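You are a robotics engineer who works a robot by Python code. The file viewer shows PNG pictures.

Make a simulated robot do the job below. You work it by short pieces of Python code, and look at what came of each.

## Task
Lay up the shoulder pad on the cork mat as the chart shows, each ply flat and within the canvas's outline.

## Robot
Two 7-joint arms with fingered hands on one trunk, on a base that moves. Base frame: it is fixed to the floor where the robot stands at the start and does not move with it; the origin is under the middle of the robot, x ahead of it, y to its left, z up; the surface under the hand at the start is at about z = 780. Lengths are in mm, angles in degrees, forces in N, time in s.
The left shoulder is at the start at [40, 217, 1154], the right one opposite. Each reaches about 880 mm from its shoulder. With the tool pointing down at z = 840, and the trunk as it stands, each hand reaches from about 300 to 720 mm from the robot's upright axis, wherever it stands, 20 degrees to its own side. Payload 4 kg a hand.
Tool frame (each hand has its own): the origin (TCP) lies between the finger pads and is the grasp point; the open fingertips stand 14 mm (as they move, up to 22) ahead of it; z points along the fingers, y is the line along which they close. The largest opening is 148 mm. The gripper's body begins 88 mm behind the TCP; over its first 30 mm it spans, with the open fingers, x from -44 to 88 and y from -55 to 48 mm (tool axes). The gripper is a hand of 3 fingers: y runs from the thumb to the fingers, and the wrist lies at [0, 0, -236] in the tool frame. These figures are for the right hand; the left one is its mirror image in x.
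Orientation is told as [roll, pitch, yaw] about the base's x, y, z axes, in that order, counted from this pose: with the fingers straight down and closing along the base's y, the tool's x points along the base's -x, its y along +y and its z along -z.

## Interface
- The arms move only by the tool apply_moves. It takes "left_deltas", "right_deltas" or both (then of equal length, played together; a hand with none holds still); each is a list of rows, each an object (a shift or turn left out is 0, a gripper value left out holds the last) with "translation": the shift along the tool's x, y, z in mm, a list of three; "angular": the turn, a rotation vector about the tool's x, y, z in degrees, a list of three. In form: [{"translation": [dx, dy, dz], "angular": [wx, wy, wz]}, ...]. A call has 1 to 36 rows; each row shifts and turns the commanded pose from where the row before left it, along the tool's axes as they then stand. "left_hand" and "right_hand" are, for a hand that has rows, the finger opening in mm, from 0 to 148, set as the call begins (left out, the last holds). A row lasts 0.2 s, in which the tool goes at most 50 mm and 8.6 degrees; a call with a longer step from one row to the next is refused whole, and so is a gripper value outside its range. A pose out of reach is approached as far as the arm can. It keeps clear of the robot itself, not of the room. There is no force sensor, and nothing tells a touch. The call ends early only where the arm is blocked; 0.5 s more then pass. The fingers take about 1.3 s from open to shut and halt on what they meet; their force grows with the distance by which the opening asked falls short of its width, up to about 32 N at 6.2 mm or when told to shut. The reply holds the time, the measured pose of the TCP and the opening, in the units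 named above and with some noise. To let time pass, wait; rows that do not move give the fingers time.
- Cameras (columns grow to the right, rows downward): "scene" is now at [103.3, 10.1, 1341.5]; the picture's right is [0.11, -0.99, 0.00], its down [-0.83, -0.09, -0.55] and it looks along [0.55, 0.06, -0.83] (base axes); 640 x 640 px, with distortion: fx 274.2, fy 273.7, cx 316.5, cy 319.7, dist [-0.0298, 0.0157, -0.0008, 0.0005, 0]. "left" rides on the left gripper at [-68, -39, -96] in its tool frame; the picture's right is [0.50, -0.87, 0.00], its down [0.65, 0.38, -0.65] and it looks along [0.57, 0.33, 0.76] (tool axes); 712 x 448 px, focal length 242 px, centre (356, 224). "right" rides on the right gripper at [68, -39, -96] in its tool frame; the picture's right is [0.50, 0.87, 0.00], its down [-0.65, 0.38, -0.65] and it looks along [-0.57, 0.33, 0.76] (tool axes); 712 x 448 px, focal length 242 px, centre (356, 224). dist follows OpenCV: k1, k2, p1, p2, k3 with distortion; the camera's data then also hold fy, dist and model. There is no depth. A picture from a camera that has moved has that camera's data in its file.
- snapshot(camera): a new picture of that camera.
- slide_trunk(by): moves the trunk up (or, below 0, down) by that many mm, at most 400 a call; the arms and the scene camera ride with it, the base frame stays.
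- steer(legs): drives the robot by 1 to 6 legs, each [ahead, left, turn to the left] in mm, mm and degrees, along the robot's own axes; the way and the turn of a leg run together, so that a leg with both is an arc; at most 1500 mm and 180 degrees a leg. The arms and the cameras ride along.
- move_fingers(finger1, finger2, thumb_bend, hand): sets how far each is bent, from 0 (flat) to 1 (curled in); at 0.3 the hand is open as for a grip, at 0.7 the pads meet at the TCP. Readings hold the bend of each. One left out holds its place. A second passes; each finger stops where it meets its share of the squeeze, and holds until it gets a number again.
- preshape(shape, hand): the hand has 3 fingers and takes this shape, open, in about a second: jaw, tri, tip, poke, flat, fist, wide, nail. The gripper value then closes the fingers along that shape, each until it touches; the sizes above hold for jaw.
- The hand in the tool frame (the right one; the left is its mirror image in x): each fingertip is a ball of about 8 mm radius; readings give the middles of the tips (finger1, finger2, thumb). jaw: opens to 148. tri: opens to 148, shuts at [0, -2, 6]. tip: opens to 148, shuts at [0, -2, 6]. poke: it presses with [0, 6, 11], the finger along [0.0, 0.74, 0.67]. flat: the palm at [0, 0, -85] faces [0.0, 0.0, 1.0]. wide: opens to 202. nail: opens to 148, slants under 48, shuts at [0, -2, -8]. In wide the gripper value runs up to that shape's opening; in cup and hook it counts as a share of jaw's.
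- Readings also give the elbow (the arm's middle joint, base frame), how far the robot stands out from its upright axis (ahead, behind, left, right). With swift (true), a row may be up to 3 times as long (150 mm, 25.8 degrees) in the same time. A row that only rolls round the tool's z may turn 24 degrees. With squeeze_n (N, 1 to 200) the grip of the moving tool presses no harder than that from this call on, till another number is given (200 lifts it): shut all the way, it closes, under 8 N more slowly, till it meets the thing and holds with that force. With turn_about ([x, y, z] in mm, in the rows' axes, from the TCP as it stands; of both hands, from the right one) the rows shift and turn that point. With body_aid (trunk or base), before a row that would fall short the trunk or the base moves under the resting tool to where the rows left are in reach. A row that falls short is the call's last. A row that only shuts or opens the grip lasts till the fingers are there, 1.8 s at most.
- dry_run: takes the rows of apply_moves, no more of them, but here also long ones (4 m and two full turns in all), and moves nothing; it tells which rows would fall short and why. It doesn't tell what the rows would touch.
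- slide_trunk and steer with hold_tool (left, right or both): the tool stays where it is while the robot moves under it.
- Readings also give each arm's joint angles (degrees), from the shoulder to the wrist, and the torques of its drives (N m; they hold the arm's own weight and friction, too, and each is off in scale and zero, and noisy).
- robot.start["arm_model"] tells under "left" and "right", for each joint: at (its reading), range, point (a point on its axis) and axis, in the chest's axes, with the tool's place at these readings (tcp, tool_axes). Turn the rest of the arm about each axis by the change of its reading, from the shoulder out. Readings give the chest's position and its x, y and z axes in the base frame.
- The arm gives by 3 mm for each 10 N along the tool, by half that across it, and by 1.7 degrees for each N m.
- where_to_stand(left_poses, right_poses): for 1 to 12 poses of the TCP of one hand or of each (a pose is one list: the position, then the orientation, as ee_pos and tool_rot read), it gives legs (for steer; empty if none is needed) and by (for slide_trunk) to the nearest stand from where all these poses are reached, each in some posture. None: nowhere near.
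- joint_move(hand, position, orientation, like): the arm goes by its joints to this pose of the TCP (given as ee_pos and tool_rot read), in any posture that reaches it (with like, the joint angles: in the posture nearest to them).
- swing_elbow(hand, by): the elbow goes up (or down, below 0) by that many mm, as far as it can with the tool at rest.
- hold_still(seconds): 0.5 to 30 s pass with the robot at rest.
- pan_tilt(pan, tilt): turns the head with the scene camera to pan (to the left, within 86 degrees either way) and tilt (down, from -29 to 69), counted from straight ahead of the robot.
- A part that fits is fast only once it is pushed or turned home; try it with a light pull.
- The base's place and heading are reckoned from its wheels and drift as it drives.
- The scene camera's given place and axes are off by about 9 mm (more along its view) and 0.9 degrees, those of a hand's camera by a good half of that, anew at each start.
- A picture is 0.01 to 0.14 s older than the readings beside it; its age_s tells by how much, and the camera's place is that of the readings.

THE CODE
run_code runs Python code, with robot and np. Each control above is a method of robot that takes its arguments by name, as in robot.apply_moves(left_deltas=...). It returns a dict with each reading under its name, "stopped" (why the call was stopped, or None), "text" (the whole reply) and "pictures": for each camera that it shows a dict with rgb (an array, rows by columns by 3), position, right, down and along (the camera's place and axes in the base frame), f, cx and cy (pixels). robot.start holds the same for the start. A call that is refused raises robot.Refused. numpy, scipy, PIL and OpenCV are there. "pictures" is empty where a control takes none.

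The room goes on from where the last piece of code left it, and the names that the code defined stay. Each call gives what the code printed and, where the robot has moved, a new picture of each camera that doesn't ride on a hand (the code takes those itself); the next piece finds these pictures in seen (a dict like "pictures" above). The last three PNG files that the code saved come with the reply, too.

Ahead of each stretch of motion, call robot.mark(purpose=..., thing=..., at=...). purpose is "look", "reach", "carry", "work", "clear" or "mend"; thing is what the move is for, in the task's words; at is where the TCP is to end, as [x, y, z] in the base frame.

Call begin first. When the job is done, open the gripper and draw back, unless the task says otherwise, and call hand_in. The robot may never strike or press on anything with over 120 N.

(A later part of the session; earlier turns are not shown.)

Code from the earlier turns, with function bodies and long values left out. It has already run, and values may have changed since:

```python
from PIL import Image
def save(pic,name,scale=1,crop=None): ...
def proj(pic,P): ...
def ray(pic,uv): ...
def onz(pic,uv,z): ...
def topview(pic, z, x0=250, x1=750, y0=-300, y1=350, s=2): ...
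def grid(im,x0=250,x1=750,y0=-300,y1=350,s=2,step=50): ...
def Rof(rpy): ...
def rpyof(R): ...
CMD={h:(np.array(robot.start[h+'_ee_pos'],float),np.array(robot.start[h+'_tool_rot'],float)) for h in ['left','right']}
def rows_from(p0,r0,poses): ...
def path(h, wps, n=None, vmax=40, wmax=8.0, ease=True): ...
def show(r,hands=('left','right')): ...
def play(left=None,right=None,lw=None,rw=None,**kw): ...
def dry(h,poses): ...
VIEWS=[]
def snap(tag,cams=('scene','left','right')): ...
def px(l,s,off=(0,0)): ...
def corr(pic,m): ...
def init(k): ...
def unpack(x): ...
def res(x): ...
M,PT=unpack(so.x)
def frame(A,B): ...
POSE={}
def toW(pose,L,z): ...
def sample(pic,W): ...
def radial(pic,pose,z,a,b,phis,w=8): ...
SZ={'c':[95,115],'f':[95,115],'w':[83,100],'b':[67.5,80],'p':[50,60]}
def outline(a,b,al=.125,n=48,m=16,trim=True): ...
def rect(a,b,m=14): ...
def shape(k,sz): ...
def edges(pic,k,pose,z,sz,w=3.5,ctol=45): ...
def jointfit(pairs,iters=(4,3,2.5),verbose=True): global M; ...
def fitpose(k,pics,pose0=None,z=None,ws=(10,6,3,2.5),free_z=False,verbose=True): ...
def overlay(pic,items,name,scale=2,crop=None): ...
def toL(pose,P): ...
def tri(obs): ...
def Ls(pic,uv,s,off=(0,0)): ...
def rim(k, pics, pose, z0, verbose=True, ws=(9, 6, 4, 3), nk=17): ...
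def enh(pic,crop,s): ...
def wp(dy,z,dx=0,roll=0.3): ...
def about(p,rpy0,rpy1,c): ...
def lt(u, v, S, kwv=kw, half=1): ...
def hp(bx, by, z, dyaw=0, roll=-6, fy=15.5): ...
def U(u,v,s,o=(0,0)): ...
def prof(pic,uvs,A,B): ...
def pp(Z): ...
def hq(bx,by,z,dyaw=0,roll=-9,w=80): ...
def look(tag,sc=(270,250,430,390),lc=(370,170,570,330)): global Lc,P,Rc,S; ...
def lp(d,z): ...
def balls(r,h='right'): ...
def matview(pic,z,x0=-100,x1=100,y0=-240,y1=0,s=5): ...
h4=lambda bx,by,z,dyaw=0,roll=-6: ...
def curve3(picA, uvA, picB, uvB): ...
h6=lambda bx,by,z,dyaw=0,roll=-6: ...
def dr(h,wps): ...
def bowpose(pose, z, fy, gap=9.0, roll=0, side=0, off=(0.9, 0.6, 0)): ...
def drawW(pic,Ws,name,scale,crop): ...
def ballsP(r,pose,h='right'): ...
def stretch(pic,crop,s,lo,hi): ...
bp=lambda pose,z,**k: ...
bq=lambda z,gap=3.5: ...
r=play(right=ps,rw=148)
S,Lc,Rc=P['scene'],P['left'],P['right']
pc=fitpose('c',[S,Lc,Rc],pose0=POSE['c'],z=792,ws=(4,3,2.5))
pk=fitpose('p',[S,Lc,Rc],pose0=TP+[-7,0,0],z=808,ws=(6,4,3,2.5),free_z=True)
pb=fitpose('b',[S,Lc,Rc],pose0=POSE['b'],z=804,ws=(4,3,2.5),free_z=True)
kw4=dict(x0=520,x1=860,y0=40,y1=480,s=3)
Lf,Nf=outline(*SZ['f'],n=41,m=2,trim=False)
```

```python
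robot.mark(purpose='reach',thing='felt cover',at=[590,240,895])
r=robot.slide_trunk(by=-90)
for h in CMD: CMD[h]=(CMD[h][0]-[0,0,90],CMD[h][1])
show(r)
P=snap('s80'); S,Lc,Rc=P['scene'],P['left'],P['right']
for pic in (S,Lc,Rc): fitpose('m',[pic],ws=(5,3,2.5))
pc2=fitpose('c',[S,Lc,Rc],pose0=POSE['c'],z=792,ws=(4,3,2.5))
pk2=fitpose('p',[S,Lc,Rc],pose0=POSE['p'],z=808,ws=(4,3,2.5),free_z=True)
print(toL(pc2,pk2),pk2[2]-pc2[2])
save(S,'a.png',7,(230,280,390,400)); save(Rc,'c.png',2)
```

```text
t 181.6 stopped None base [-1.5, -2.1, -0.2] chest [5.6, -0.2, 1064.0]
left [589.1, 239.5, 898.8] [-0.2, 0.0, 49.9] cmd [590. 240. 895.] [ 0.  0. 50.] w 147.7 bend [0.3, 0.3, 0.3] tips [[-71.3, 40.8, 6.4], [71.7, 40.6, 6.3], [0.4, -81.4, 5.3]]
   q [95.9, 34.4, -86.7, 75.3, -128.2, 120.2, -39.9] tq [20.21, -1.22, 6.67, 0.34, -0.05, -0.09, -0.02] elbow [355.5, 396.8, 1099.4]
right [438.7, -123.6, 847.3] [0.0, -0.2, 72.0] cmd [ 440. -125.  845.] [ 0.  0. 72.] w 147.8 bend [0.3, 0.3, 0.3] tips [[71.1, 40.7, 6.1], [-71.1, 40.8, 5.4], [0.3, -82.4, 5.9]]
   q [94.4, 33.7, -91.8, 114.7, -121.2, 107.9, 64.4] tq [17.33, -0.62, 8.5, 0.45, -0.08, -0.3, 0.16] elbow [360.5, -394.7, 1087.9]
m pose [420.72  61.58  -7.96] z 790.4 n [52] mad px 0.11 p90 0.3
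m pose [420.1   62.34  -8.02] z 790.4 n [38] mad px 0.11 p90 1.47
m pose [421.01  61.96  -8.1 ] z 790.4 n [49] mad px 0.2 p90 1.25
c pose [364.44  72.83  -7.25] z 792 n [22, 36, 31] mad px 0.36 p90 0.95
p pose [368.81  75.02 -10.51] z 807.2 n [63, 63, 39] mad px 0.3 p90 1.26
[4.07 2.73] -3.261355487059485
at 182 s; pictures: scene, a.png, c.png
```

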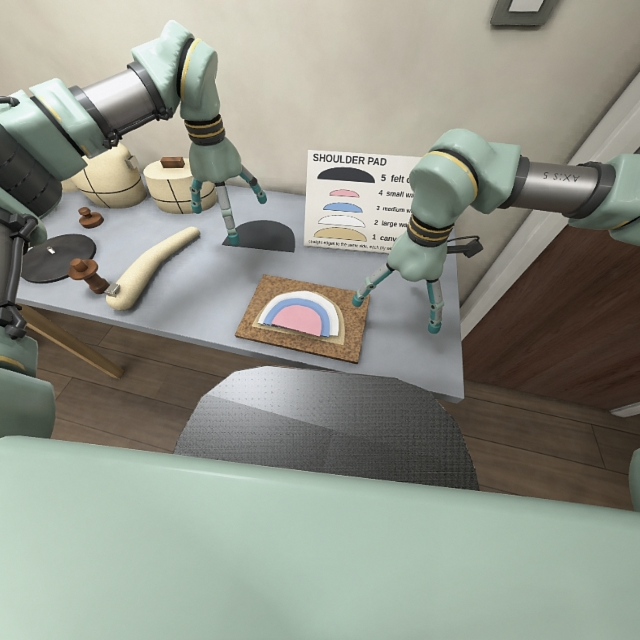

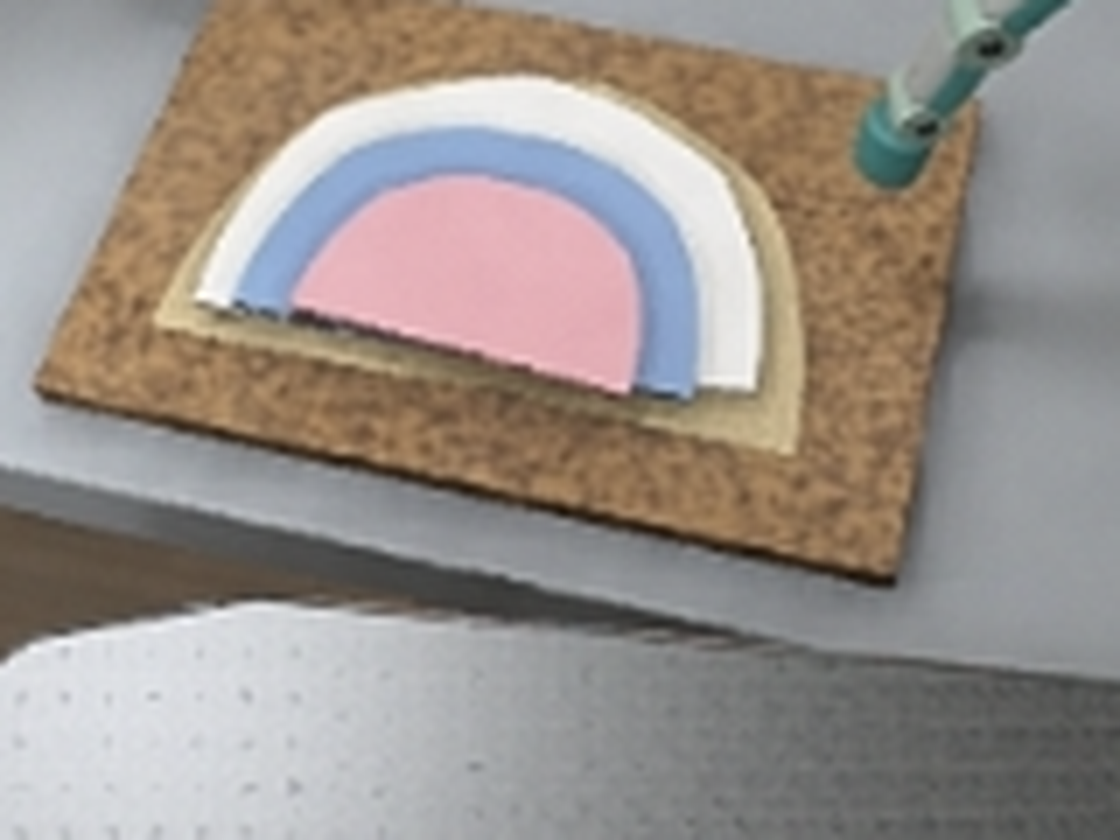

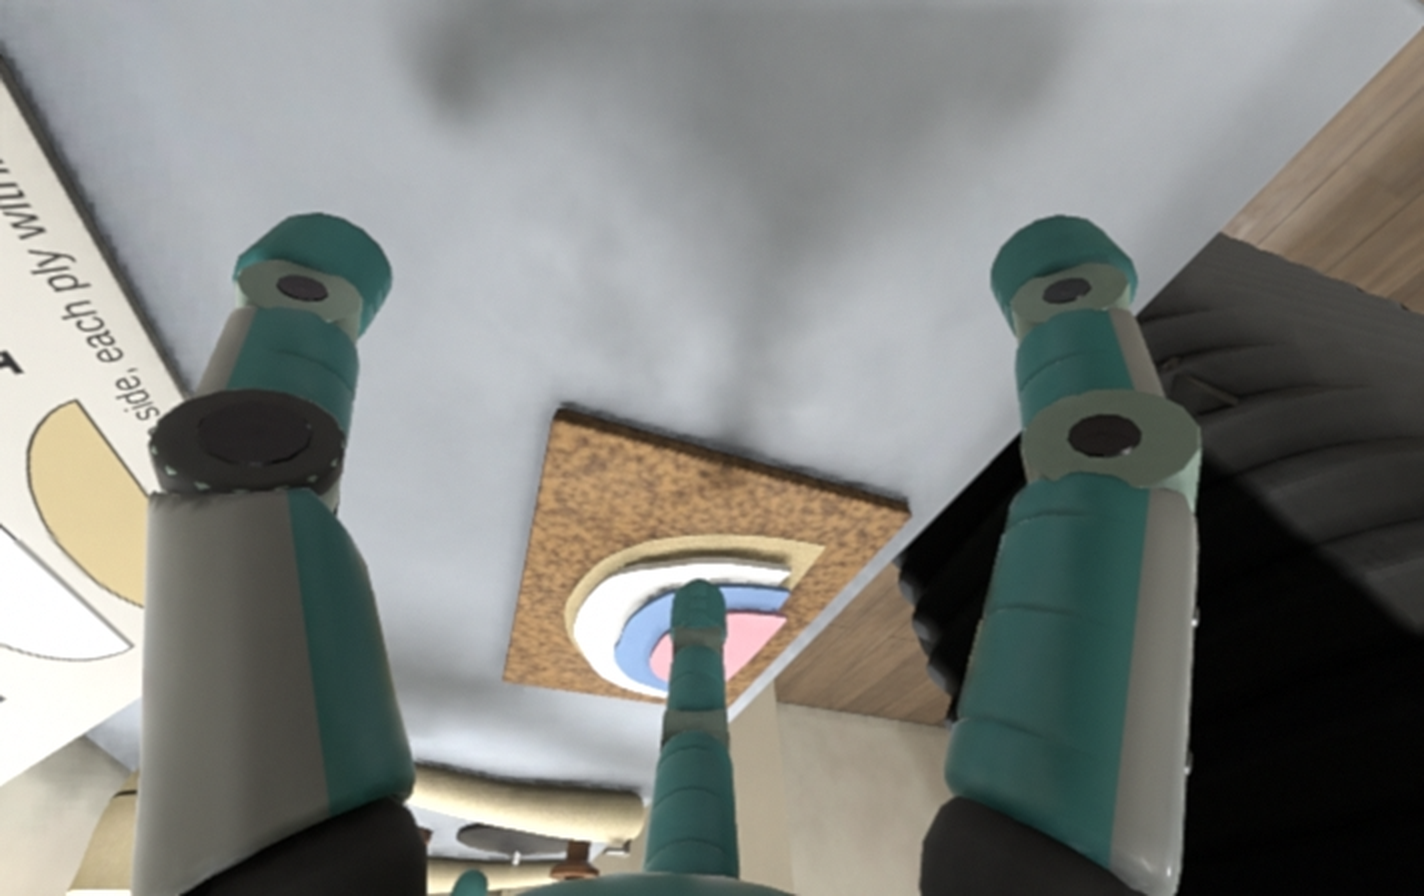

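```python
POSE['c']=(pc+pc2)/2; POSE['f']=np.array([613.0,209.6,-2.73])
def npose(x,z,y=2.7,roll=-12):
    rpy=np.array([roll,0,POSE['c'][2]+90]); b=toW(POSE['c'],[x,y],z)
    return (b-Rof(rpy)@np.array([0,16,6])+[1.2,-0.9,-1.7],rpy)
def fpose(pose,z,x=67,y=0,dyaw=0,off=(0.7,0,0)): return (toW(pose,[x,y],z)+np.array(off),np.array([0,0,pose[2]+30+dyaw]))
robot.mark(purpose='mend',thing='small wadding',at=[float(v) for v in npose(-0.7,812)[0]])
a=npose(-16,838)
R=path('right',[((CMD['right'][0]+a[0])/2+[0,0,10],[-6,0,78]),a],n=8)+[npose(-14,826),npose(-12.5,816),npose(-10,812.3),npose(-7,812),npose(-4,812),npose(-0.7,812)]
Lp=path('left',[fpose(POSE['f'],845)],n=10); Lp+= [Lp[-1]]*4
r=play(right=R,left=Lp,rw=48,lw=142); show(r); ballsP(r,POSE['c'])
P=snap('s81'); S,Lc,Rc=P['scene'],P['left'],P['right']
save(S,'a.png',7,(230,260,390,380)); save(Rc,'c.png',2); save(Lc,'b.png',2)
```

```text
t 185.6 stopped None base [-1.5, -2.1, -0.2] chest [4.8, 0.4, 1065.4]
left [679.8, 205.5, 848.9] [-0.2, -0.1, 27.7] cmd [680.6 206.4 845. ] [ 0.   0.  27.3] w 142.2 bend [0.32, 0.32, 0.32] tips [[-68.4, 39.4, 5.7], [68.0, 39.9, 6.3], [-0.3, -79.0, 6.5]]
   q [92.6, 13.3, -92.1, 33.2, -123.3, 110.7, -78.5] tq [24.18, -0.04, 4.3, 0.67, -0.03, 0.1, -0.02] elbow [400.5, 273.1, 1079.2]
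right [378.9, 75.0, 820.3] [-11.7, 0.1, 82.9] cmd [379.4  72.4 819.5] [-12.    0.   82.8] w 48.0 bend [0.57, 0.57, 0.57] tips [[27.8, 16.4, 5.7], [-26.6, 15.6, 6.1], [0.0, -31.6, 6.0]]
   q [93.5, 0.0, -95.5, 113.1, -134.5, 108.9, 85.6] tq [17.09, -0.06, 8.79, 0.88, -0.13, -0.24, 0.17] elbow [404.9, -188.4, 1088.6]
balls [[-0.7, -23.4, 811.4], [0.1, 31.0, 811.1], [46.4, 4.5, 820.8]]
at 186 s; pictures: scene, a.png, c.png, b.png
```

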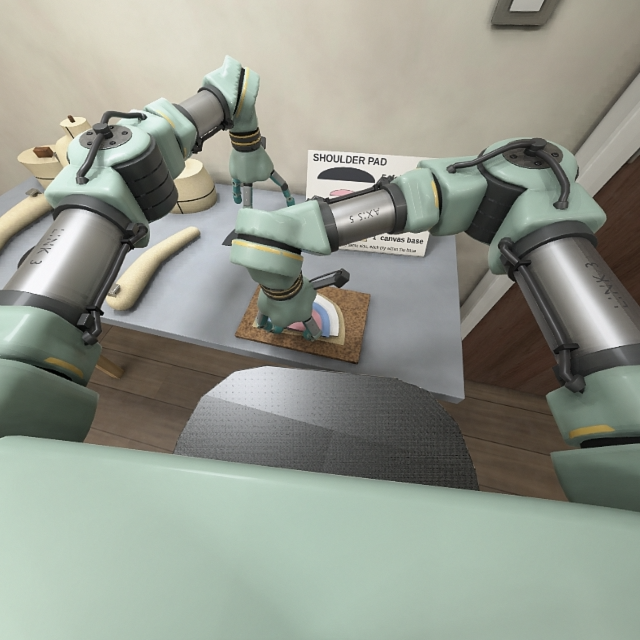

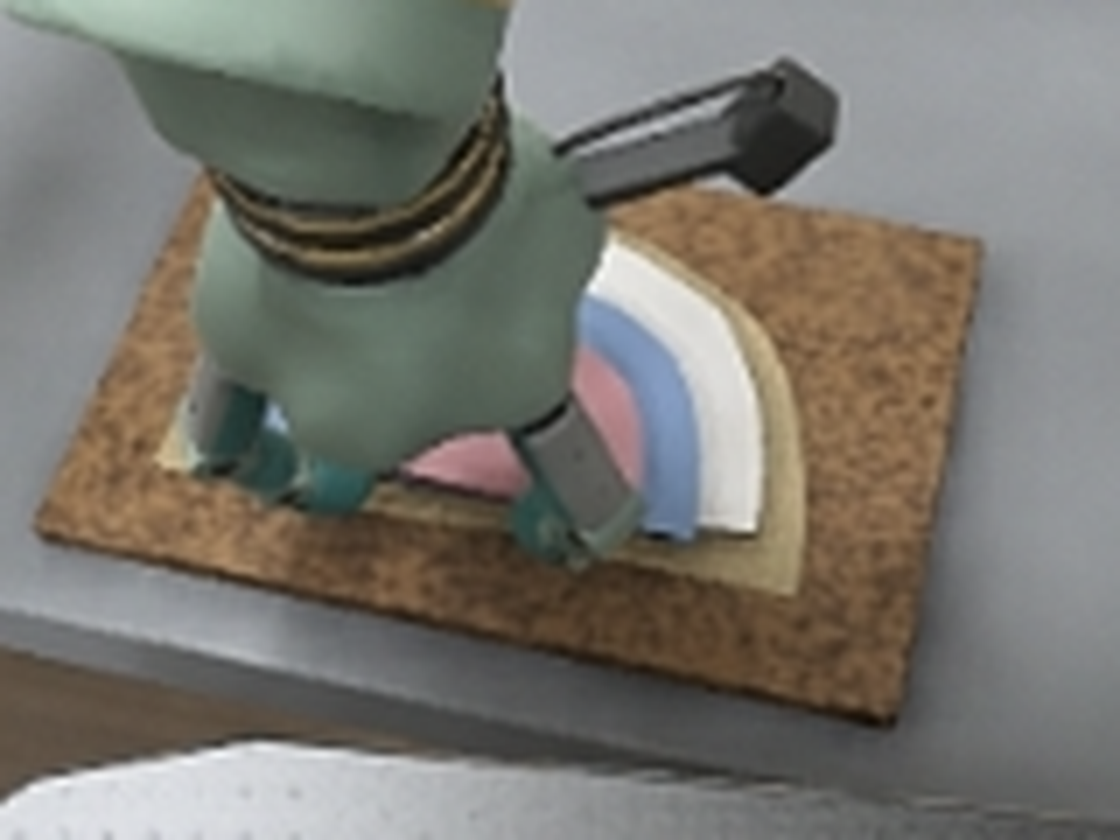

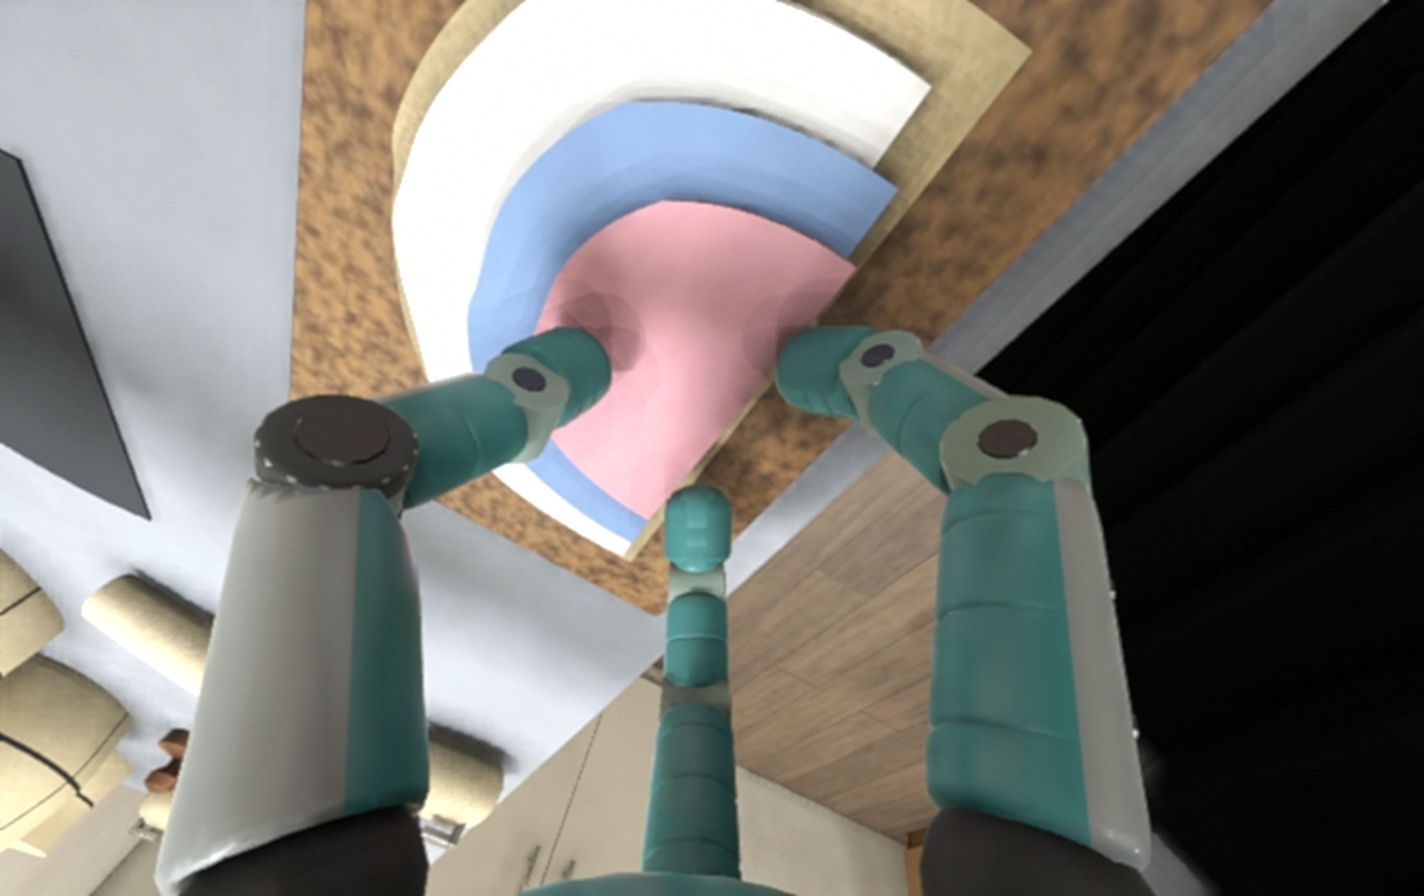

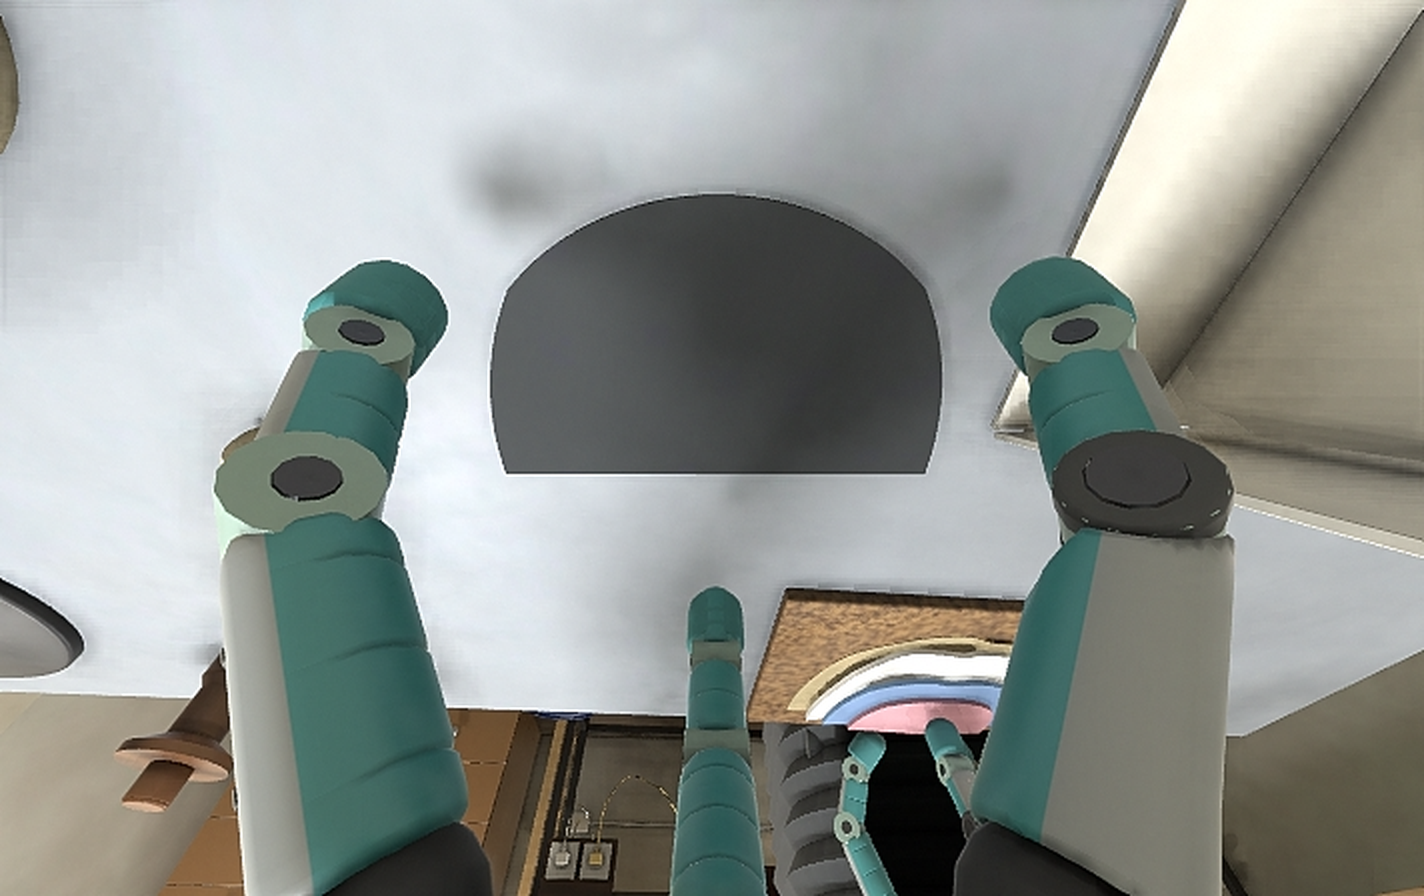

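```python
c1=fitpose('c',[Rc],pose0=POSE['c'],z=792,ws=(4,3,2.5))
p1=fitpose('p',[Rc],pose0=POSE['p']+[3,0,2],z=807.2,ws=(6,4,3,2.5))
b1=fitpose('b',[Rc],pose0=POSE['b'],z=803,ws=(4,3,2.5))
print(toL(c1,p1),p1[2]-c1[2],toL(c1,b1),b1[2]-c1[2])
q=corr(Rc,M['right'])
for n,uv,z in (('pink',(854,266),805.5),('blue',(898,189),802),('white',(933,87),801.5),('canvas',(1032,52),792)):
    print(n,np.round(toL(POSE['c'],np.ravel(onz(q,U(*uv,2),z))),1))
pf=fitpose('f',[Lc],ws=(6,4,3,2.5)); fitpose('f',[Lc],ws=(4,3,2.5),free_z=True)
ballsP(r,pf,'left')
overlay(Lc,[('f',pf,782.8,(255,0,0))],'b.png',4,(220,70,500,260))
```

```text
c pose [364.41  71.15  -7.74] z 792 n [13] mad px 0.22 p90 1.9
p pose [369.85  73.88  -8.85] z 807.2 n [45] mad px 0.3 p90 0.9
b pose [370.85  75.12  -7.24] z 803 n [41] mad px 0.51 p90 1.17
[5.02 3.44] -1.115342277653478 [5.85 4.81] 0.5007056395298202
pink [  4.3 -47.5]
blue [  6.1 -63.8]
white [ 12.4 -79.9]
canvas [ -0.6 -94.3]
f pose [614.11 209.14  -2.84] z 782.8 n [63] mad px 0.67 p90 1.84
f pose [614.88 209.65  -2.55] z 784.6 n [64] mad px 0.25 p90 1.0
balls [[104.7, 68.3, 843.2], [-13.0, -0.6, 842.3], [106.2, -68.3, 842.7]]
at 186 s; pictures: b.png
```

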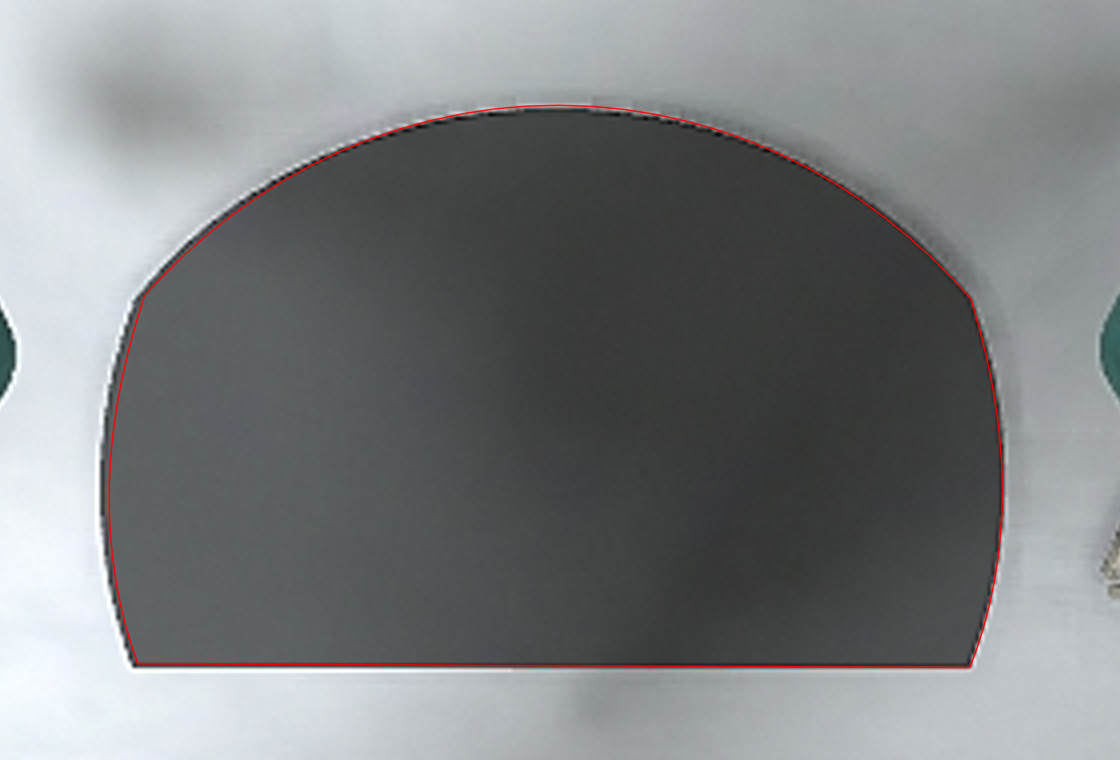

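```python
POSE['f']=np.array([614.7,209.6,-2.6]); offf=(0.8,0.9,0)
robot.mark(purpose='mend',thing='small wadding',at=[float(v) for v in npose(2,811.7)[0]])
r=play(right=[npose(2.2,811.7),npose(2.2,811.7)])
robot.mark(purpose='reach',thing='felt cover',at=[float(v) for v in fpose(POSE['f'],790.5,off=offf)[0]])
R=[npose(-3,812.5),npose(-8,818)]
sv=CMD['right']; CMD['right']=R[-1]; R+=path('right',[(R[-1][0]+[0,-4,25],[-9,0,82]),(R[-1][0]+[25,-85,85],[-3,0,77]),([440,-125,935],[0,0,72])],n=9); CMD['right']=sv
zs=[840,830,818,808,801,796,793,791.3,790.5,790.5,790.5]
Lp=[fpose(POSE['f'],z,off=offf,dyaw=-0.4) for z in zs]
r=play(right=R,left=Lp); show(r); ballsP(r,POSE['f'],'left')
P=snap('s82'); S,Lc,Rc=P['scene'],P['left'],P['right']
save(S,'a.png',7,(230,260,390,380)); save(Rc,'c.png',2); save(Lc,'b.png',2)
```

```text
t 189.9 stopped None base [-1.5, -2.1, -0.2] chest [5.6, 0.7, 1065.4]
left [682.6, 205.4, 793.3] [-0.1, 0.0, 27.0] cmd [682.4 207.5 790.5] [ 0.  0. 27.] w 142.2 bend [0.32, 0.32, 0.32] tips [[-68.4, 39.4, 5.7], [68.0, 39.9, 6.3], [-0.3, -79.0, 6.5]]
   q [87.5, 12.3, -91.2, 30.3, -122.7, 104.6, -77.9] tq [23.24, 0.52, 3.77, 0.91, -0.02, -0.01, 0.01] elbow [403.0, 264.4, 1048.7]
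right [437.0, -124.8, 936.3] [-0.1, 0.0, 71.8] cmd [ 440. -125.  935.] [-0.  0. 72.] w 48.0 bend [0.57, 0.57, 0.57] tips [[27.8, 16.4, 5.7], [-26.6, 15.6, 6.1], [0.0, -31.6, 6.0]]
   q [104.5, 33.1, -88.4, 111.7, -114.0, 115.5, 59.0] tq [17.55, -1.11, 8.58, -0.14, 0.0, -0.23, 0.17] elbow [353.7, -391.5, 1147.0]
balls [[108.0, 66.9, 787.5], [-10.8, -0.0, 786.9], [107.3, -69.7, 786.9]]
at 190 s; pictures: scene, a.png, c.png, b.png
```

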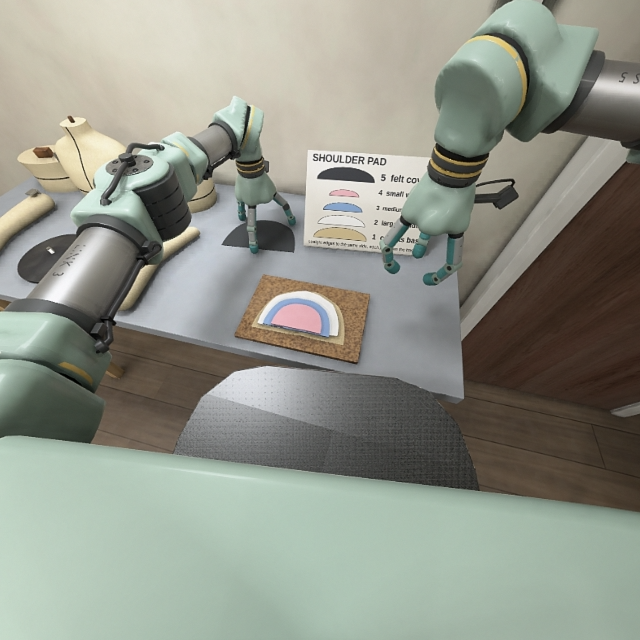

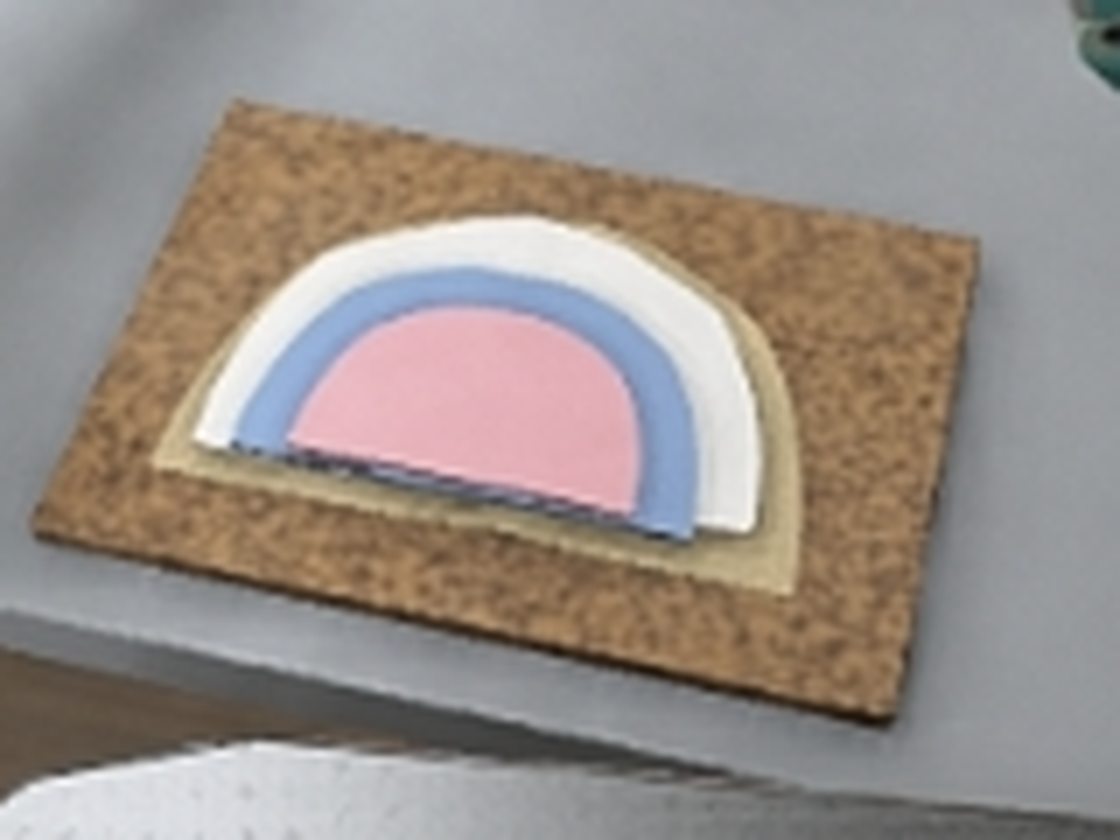

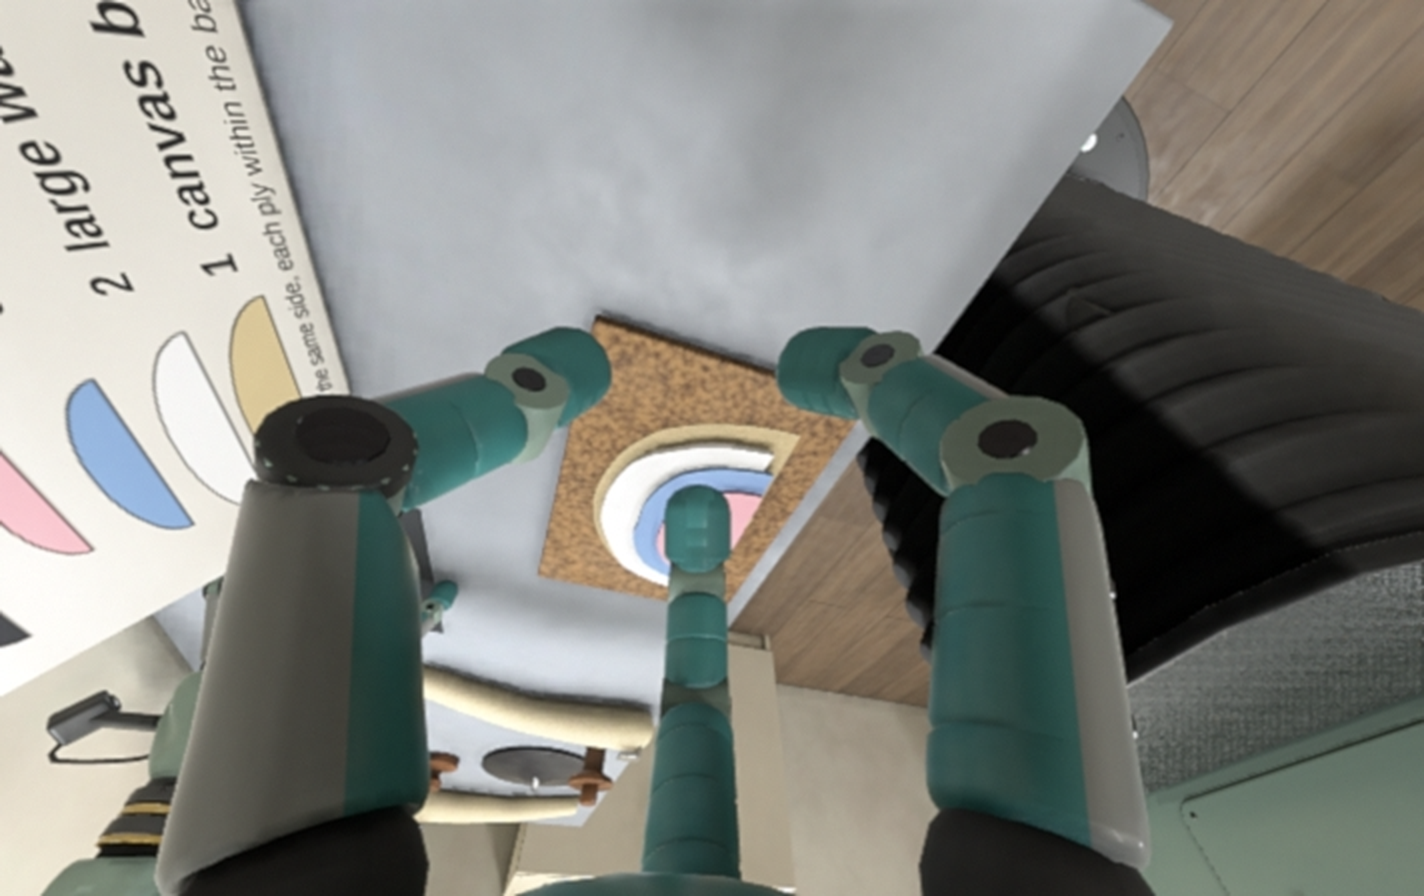

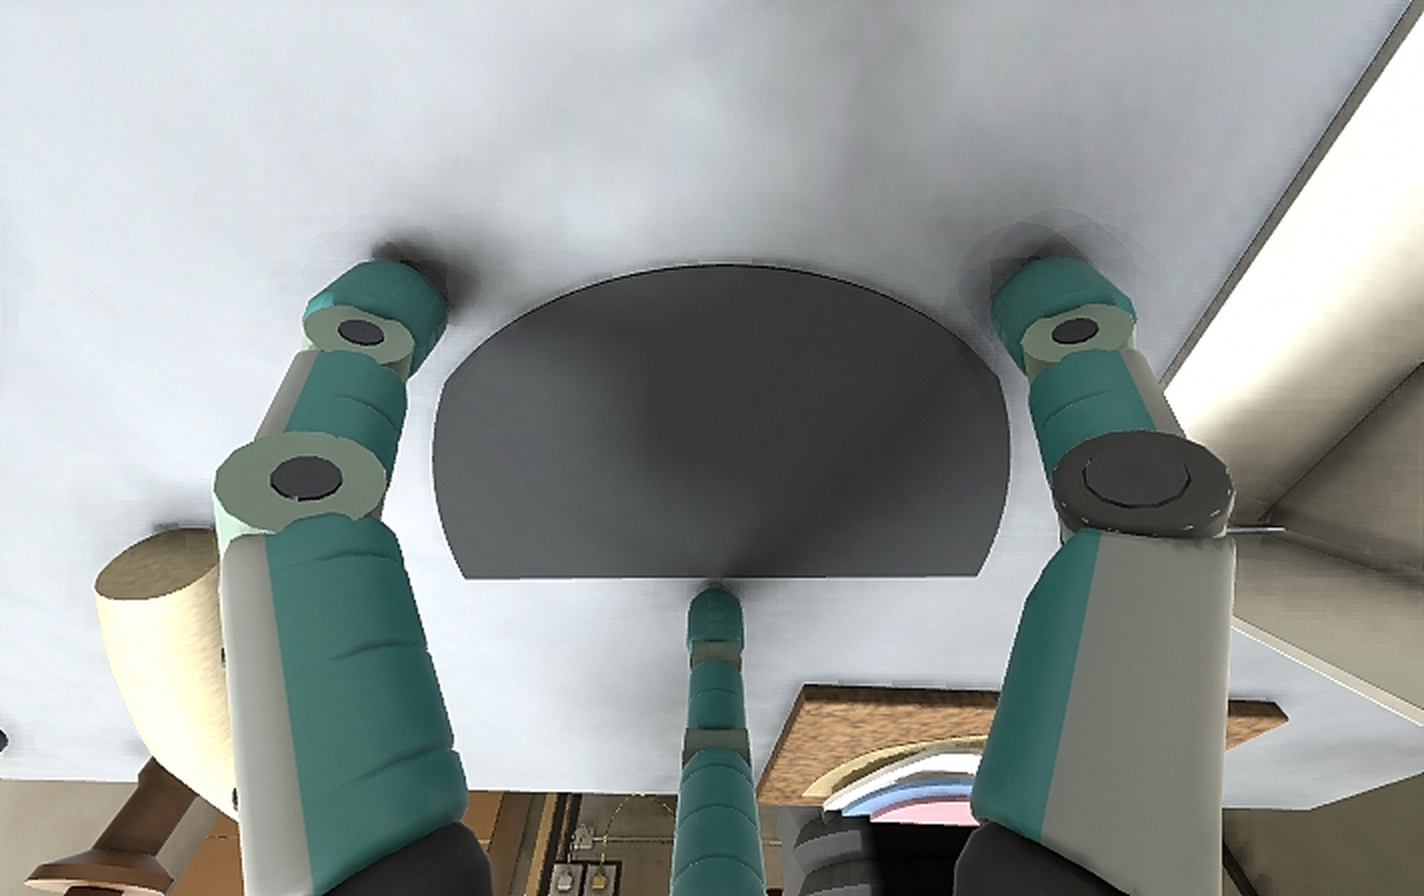

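```python
pf=fitpose('f',[Lc],z=782,ws=(8,5,3,2.5),free_z=True); ballsP(r,pf,'left')
pk=fitpose('p',[S,Rc],pose0=POSE['p']+[4,0,3],z=807.2,ws=(5,3,2.5)); print(toL(POSE['c'],pk),pk[2]-POSE['c'][2])
# the same camera earlier, while pressing on the mat
L50=[p for p in VIEWS if p['tag']=='s52' and p['cam']=='left'][0]
fitpose('m',[L50],pose0=[421.2,60.5,-7.9],z=790.4,ws=(8,5,3,2.5),free_z=True); print(L50['read']['left_ee_pos'])
for tag in ('s64',):
    pic=[p for p in VIEWS if p['tag']==tag and p['cam']=='right'][0]; fitpose('b',[pic],pose0=[526.8,32.1,-4],z=784.8,ws=(8,5,3,2.5),free_z=True); print(pic['read']['right_ee_pos'])
save(Lc,'b.png',6,(140,110,260,220)); save(Lc,'c.png',6,(460,95,590,220)); save(Lc,'a.png',10,(320,270,400,330))
```

```text
f pose [615.58 209.    -2.67] z 783.4 n [64] mad px 0.33 p90 1.23
balls [[107.1, 67.6, 787.5], [-11.7, 0.5, 786.9], [106.5, -69.0, 786.9]]
p pose [373.27  74.16  -6.98] z 807.2 n [63, 13] mad px 0.19 p90 0.5
[8.71 2.94] 0.19731333523630923
m pose [420.57  60.24  -8.02] z 789.3 n [32] mad px 0.33 p90 1.84
Traceback (most recent call last):
  File "code116", line 5, in <module>
    fitpose('m',[L50],pose0=[421.2,60.5,-7.9],z=790.4,ws=(8,5,3,2.5),free_z=True); print(L50['read']['left_ee_pos'])
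                                                                                         ~~~~~~~~~~~^^^^^^^^^^^^^^^
KeyError: 'left_ee_pos'
at 190 s; pictures: none, as the robot has not moved
```

```python
fp=lambda z: fpose(POSE['f'],z,off=offf,dyaw=-0.4)
r=play(left=[fp(789.0)]); print(r['left_ee_pos'],r['left_joint torques'])
if r['left_ee_pos'][2]>792.6:
    r=play(left=[fp(789.3)]*3,lw=108); show(r,['left']); ballsP(r,POSE['f'],'left')
P=snap('s83'); S,Lc,Rc=P['scene'],P['left'],P['right']
save(S,'a.png',9,(200,180,320,280)); save(Lc,'b.png',2)
```

```text
[682.2, 207.1, 793.8] [22.29, -0.34, 3.29, 0.17, -0.01, -0.09, -0.07]
t 191.7 stopped None base [-1.5, -2.1, -0.2] chest [6.0, 0.7, 1065.3]
left [681.7, 208.0, 790.7] [-0.2, 0.1, 27.0] cmd [682.4 207.5 789.3] [ 0.  0. 27.] w 46.3 bend [0.72, 0.72, 0.56] tips [[-9.9, 5.8, -3.3], [10.8, 5.7, -5.1], [-0.5, -26.1, 2.2]]
   q [87.3, 12.2, -91.2, 29.9, -122.6, 104.5, -78.1] tq [23.82, 0.31, 3.52, 1.05, -0.04, 0.0, 0.0] elbow [402.7, 264.7, 1048.9]
balls [[72.7, 11.4, 794.0], [54.8, 1.1, 795.8], [80.3, -21.0, 788.6]]
at 192 s; pictures: scene, a.png, b.png
```

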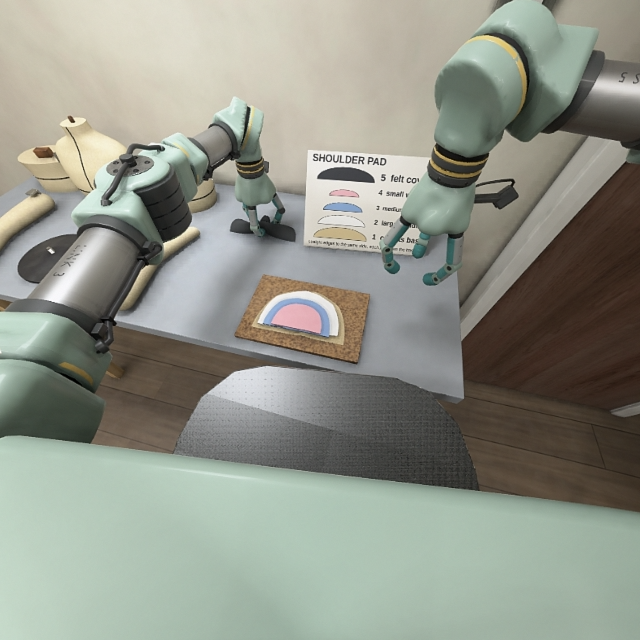

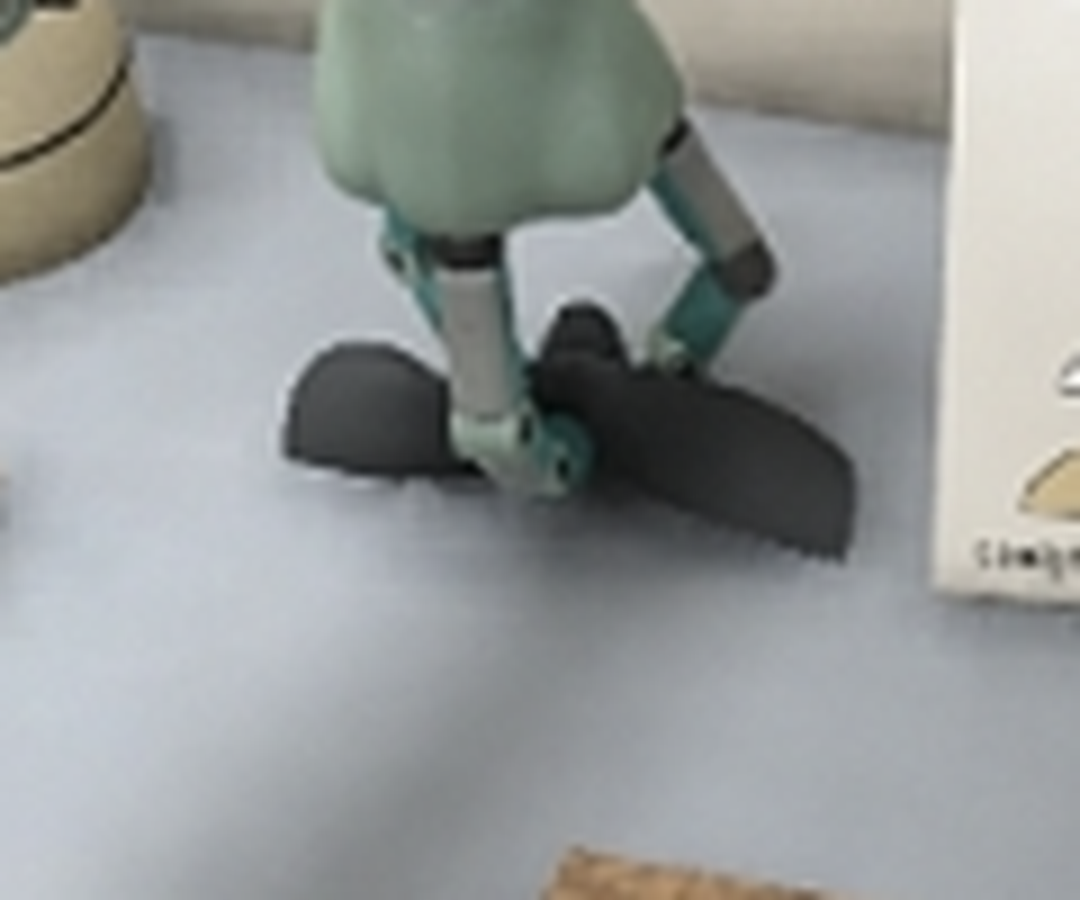

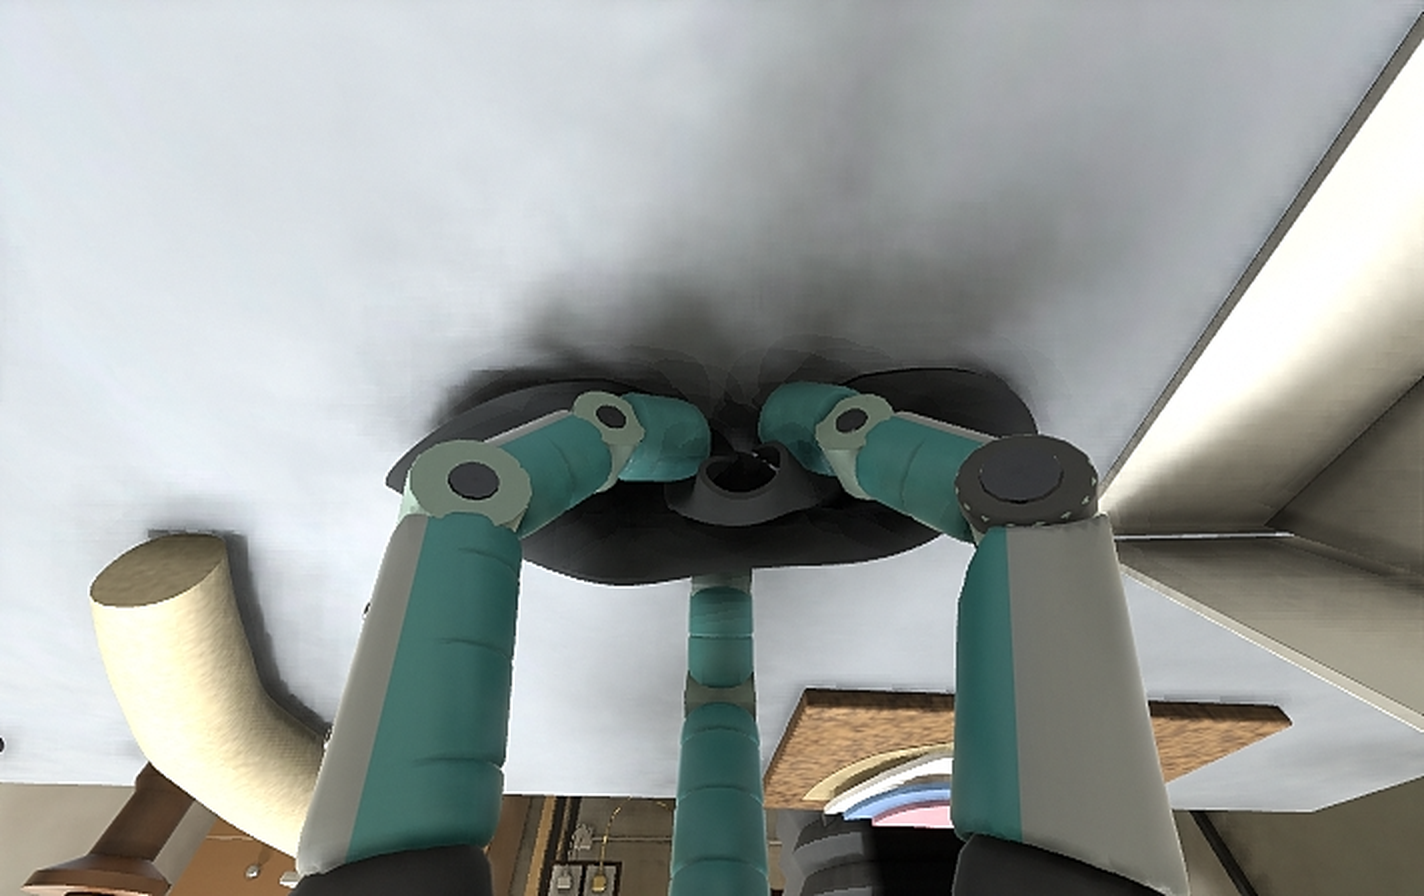

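```python
robot.mark(purpose='mend',thing='felt cover',at=[float(v) for v in fp(793)[0]])
r=play(left=[fp(792.5)]+[fp(793)]*5,lw=148); show(r,['left']); ballsP(r,POSE['f'],'left')
P=snap('s84'); S,Lc,Rc=P['scene'],P['left'],P['right']
save(S,'a.png',9,(200,180,320,280)); save(Lc,'b.png',2)
```

```text
t 193.7 stopped None base [-1.5, -2.1, -0.2] chest [5.8, 0.7, 1065.4]
left [682.6, 207.6, 796.2] [-0.1, -0.1, 27.2] cmd [682.4 207.5 793. ] [ 0.  0. 27.] w 147.9 bend [0.29, 0.3, 0.28] tips [[-70.8, 41.0, 6.1], [70.6, 40.0, 6.3], [-0.2, -82.2, 6.1]]
   q [87.7, 12.1, -91.4, 29.8, -122.6, 104.9, -78.3] tq [24.05, -0.45, 3.63, 0.93, 0.0, 0.02, -0.02] elbow [404.3, 263.3, 1050.6]
balls [[109.0, 71.8, 790.2], [-13.2, 0.7, 789.7], [109.0, -70.2, 790.2]]
at 194 s; pictures: scene, a.png, b.png
```

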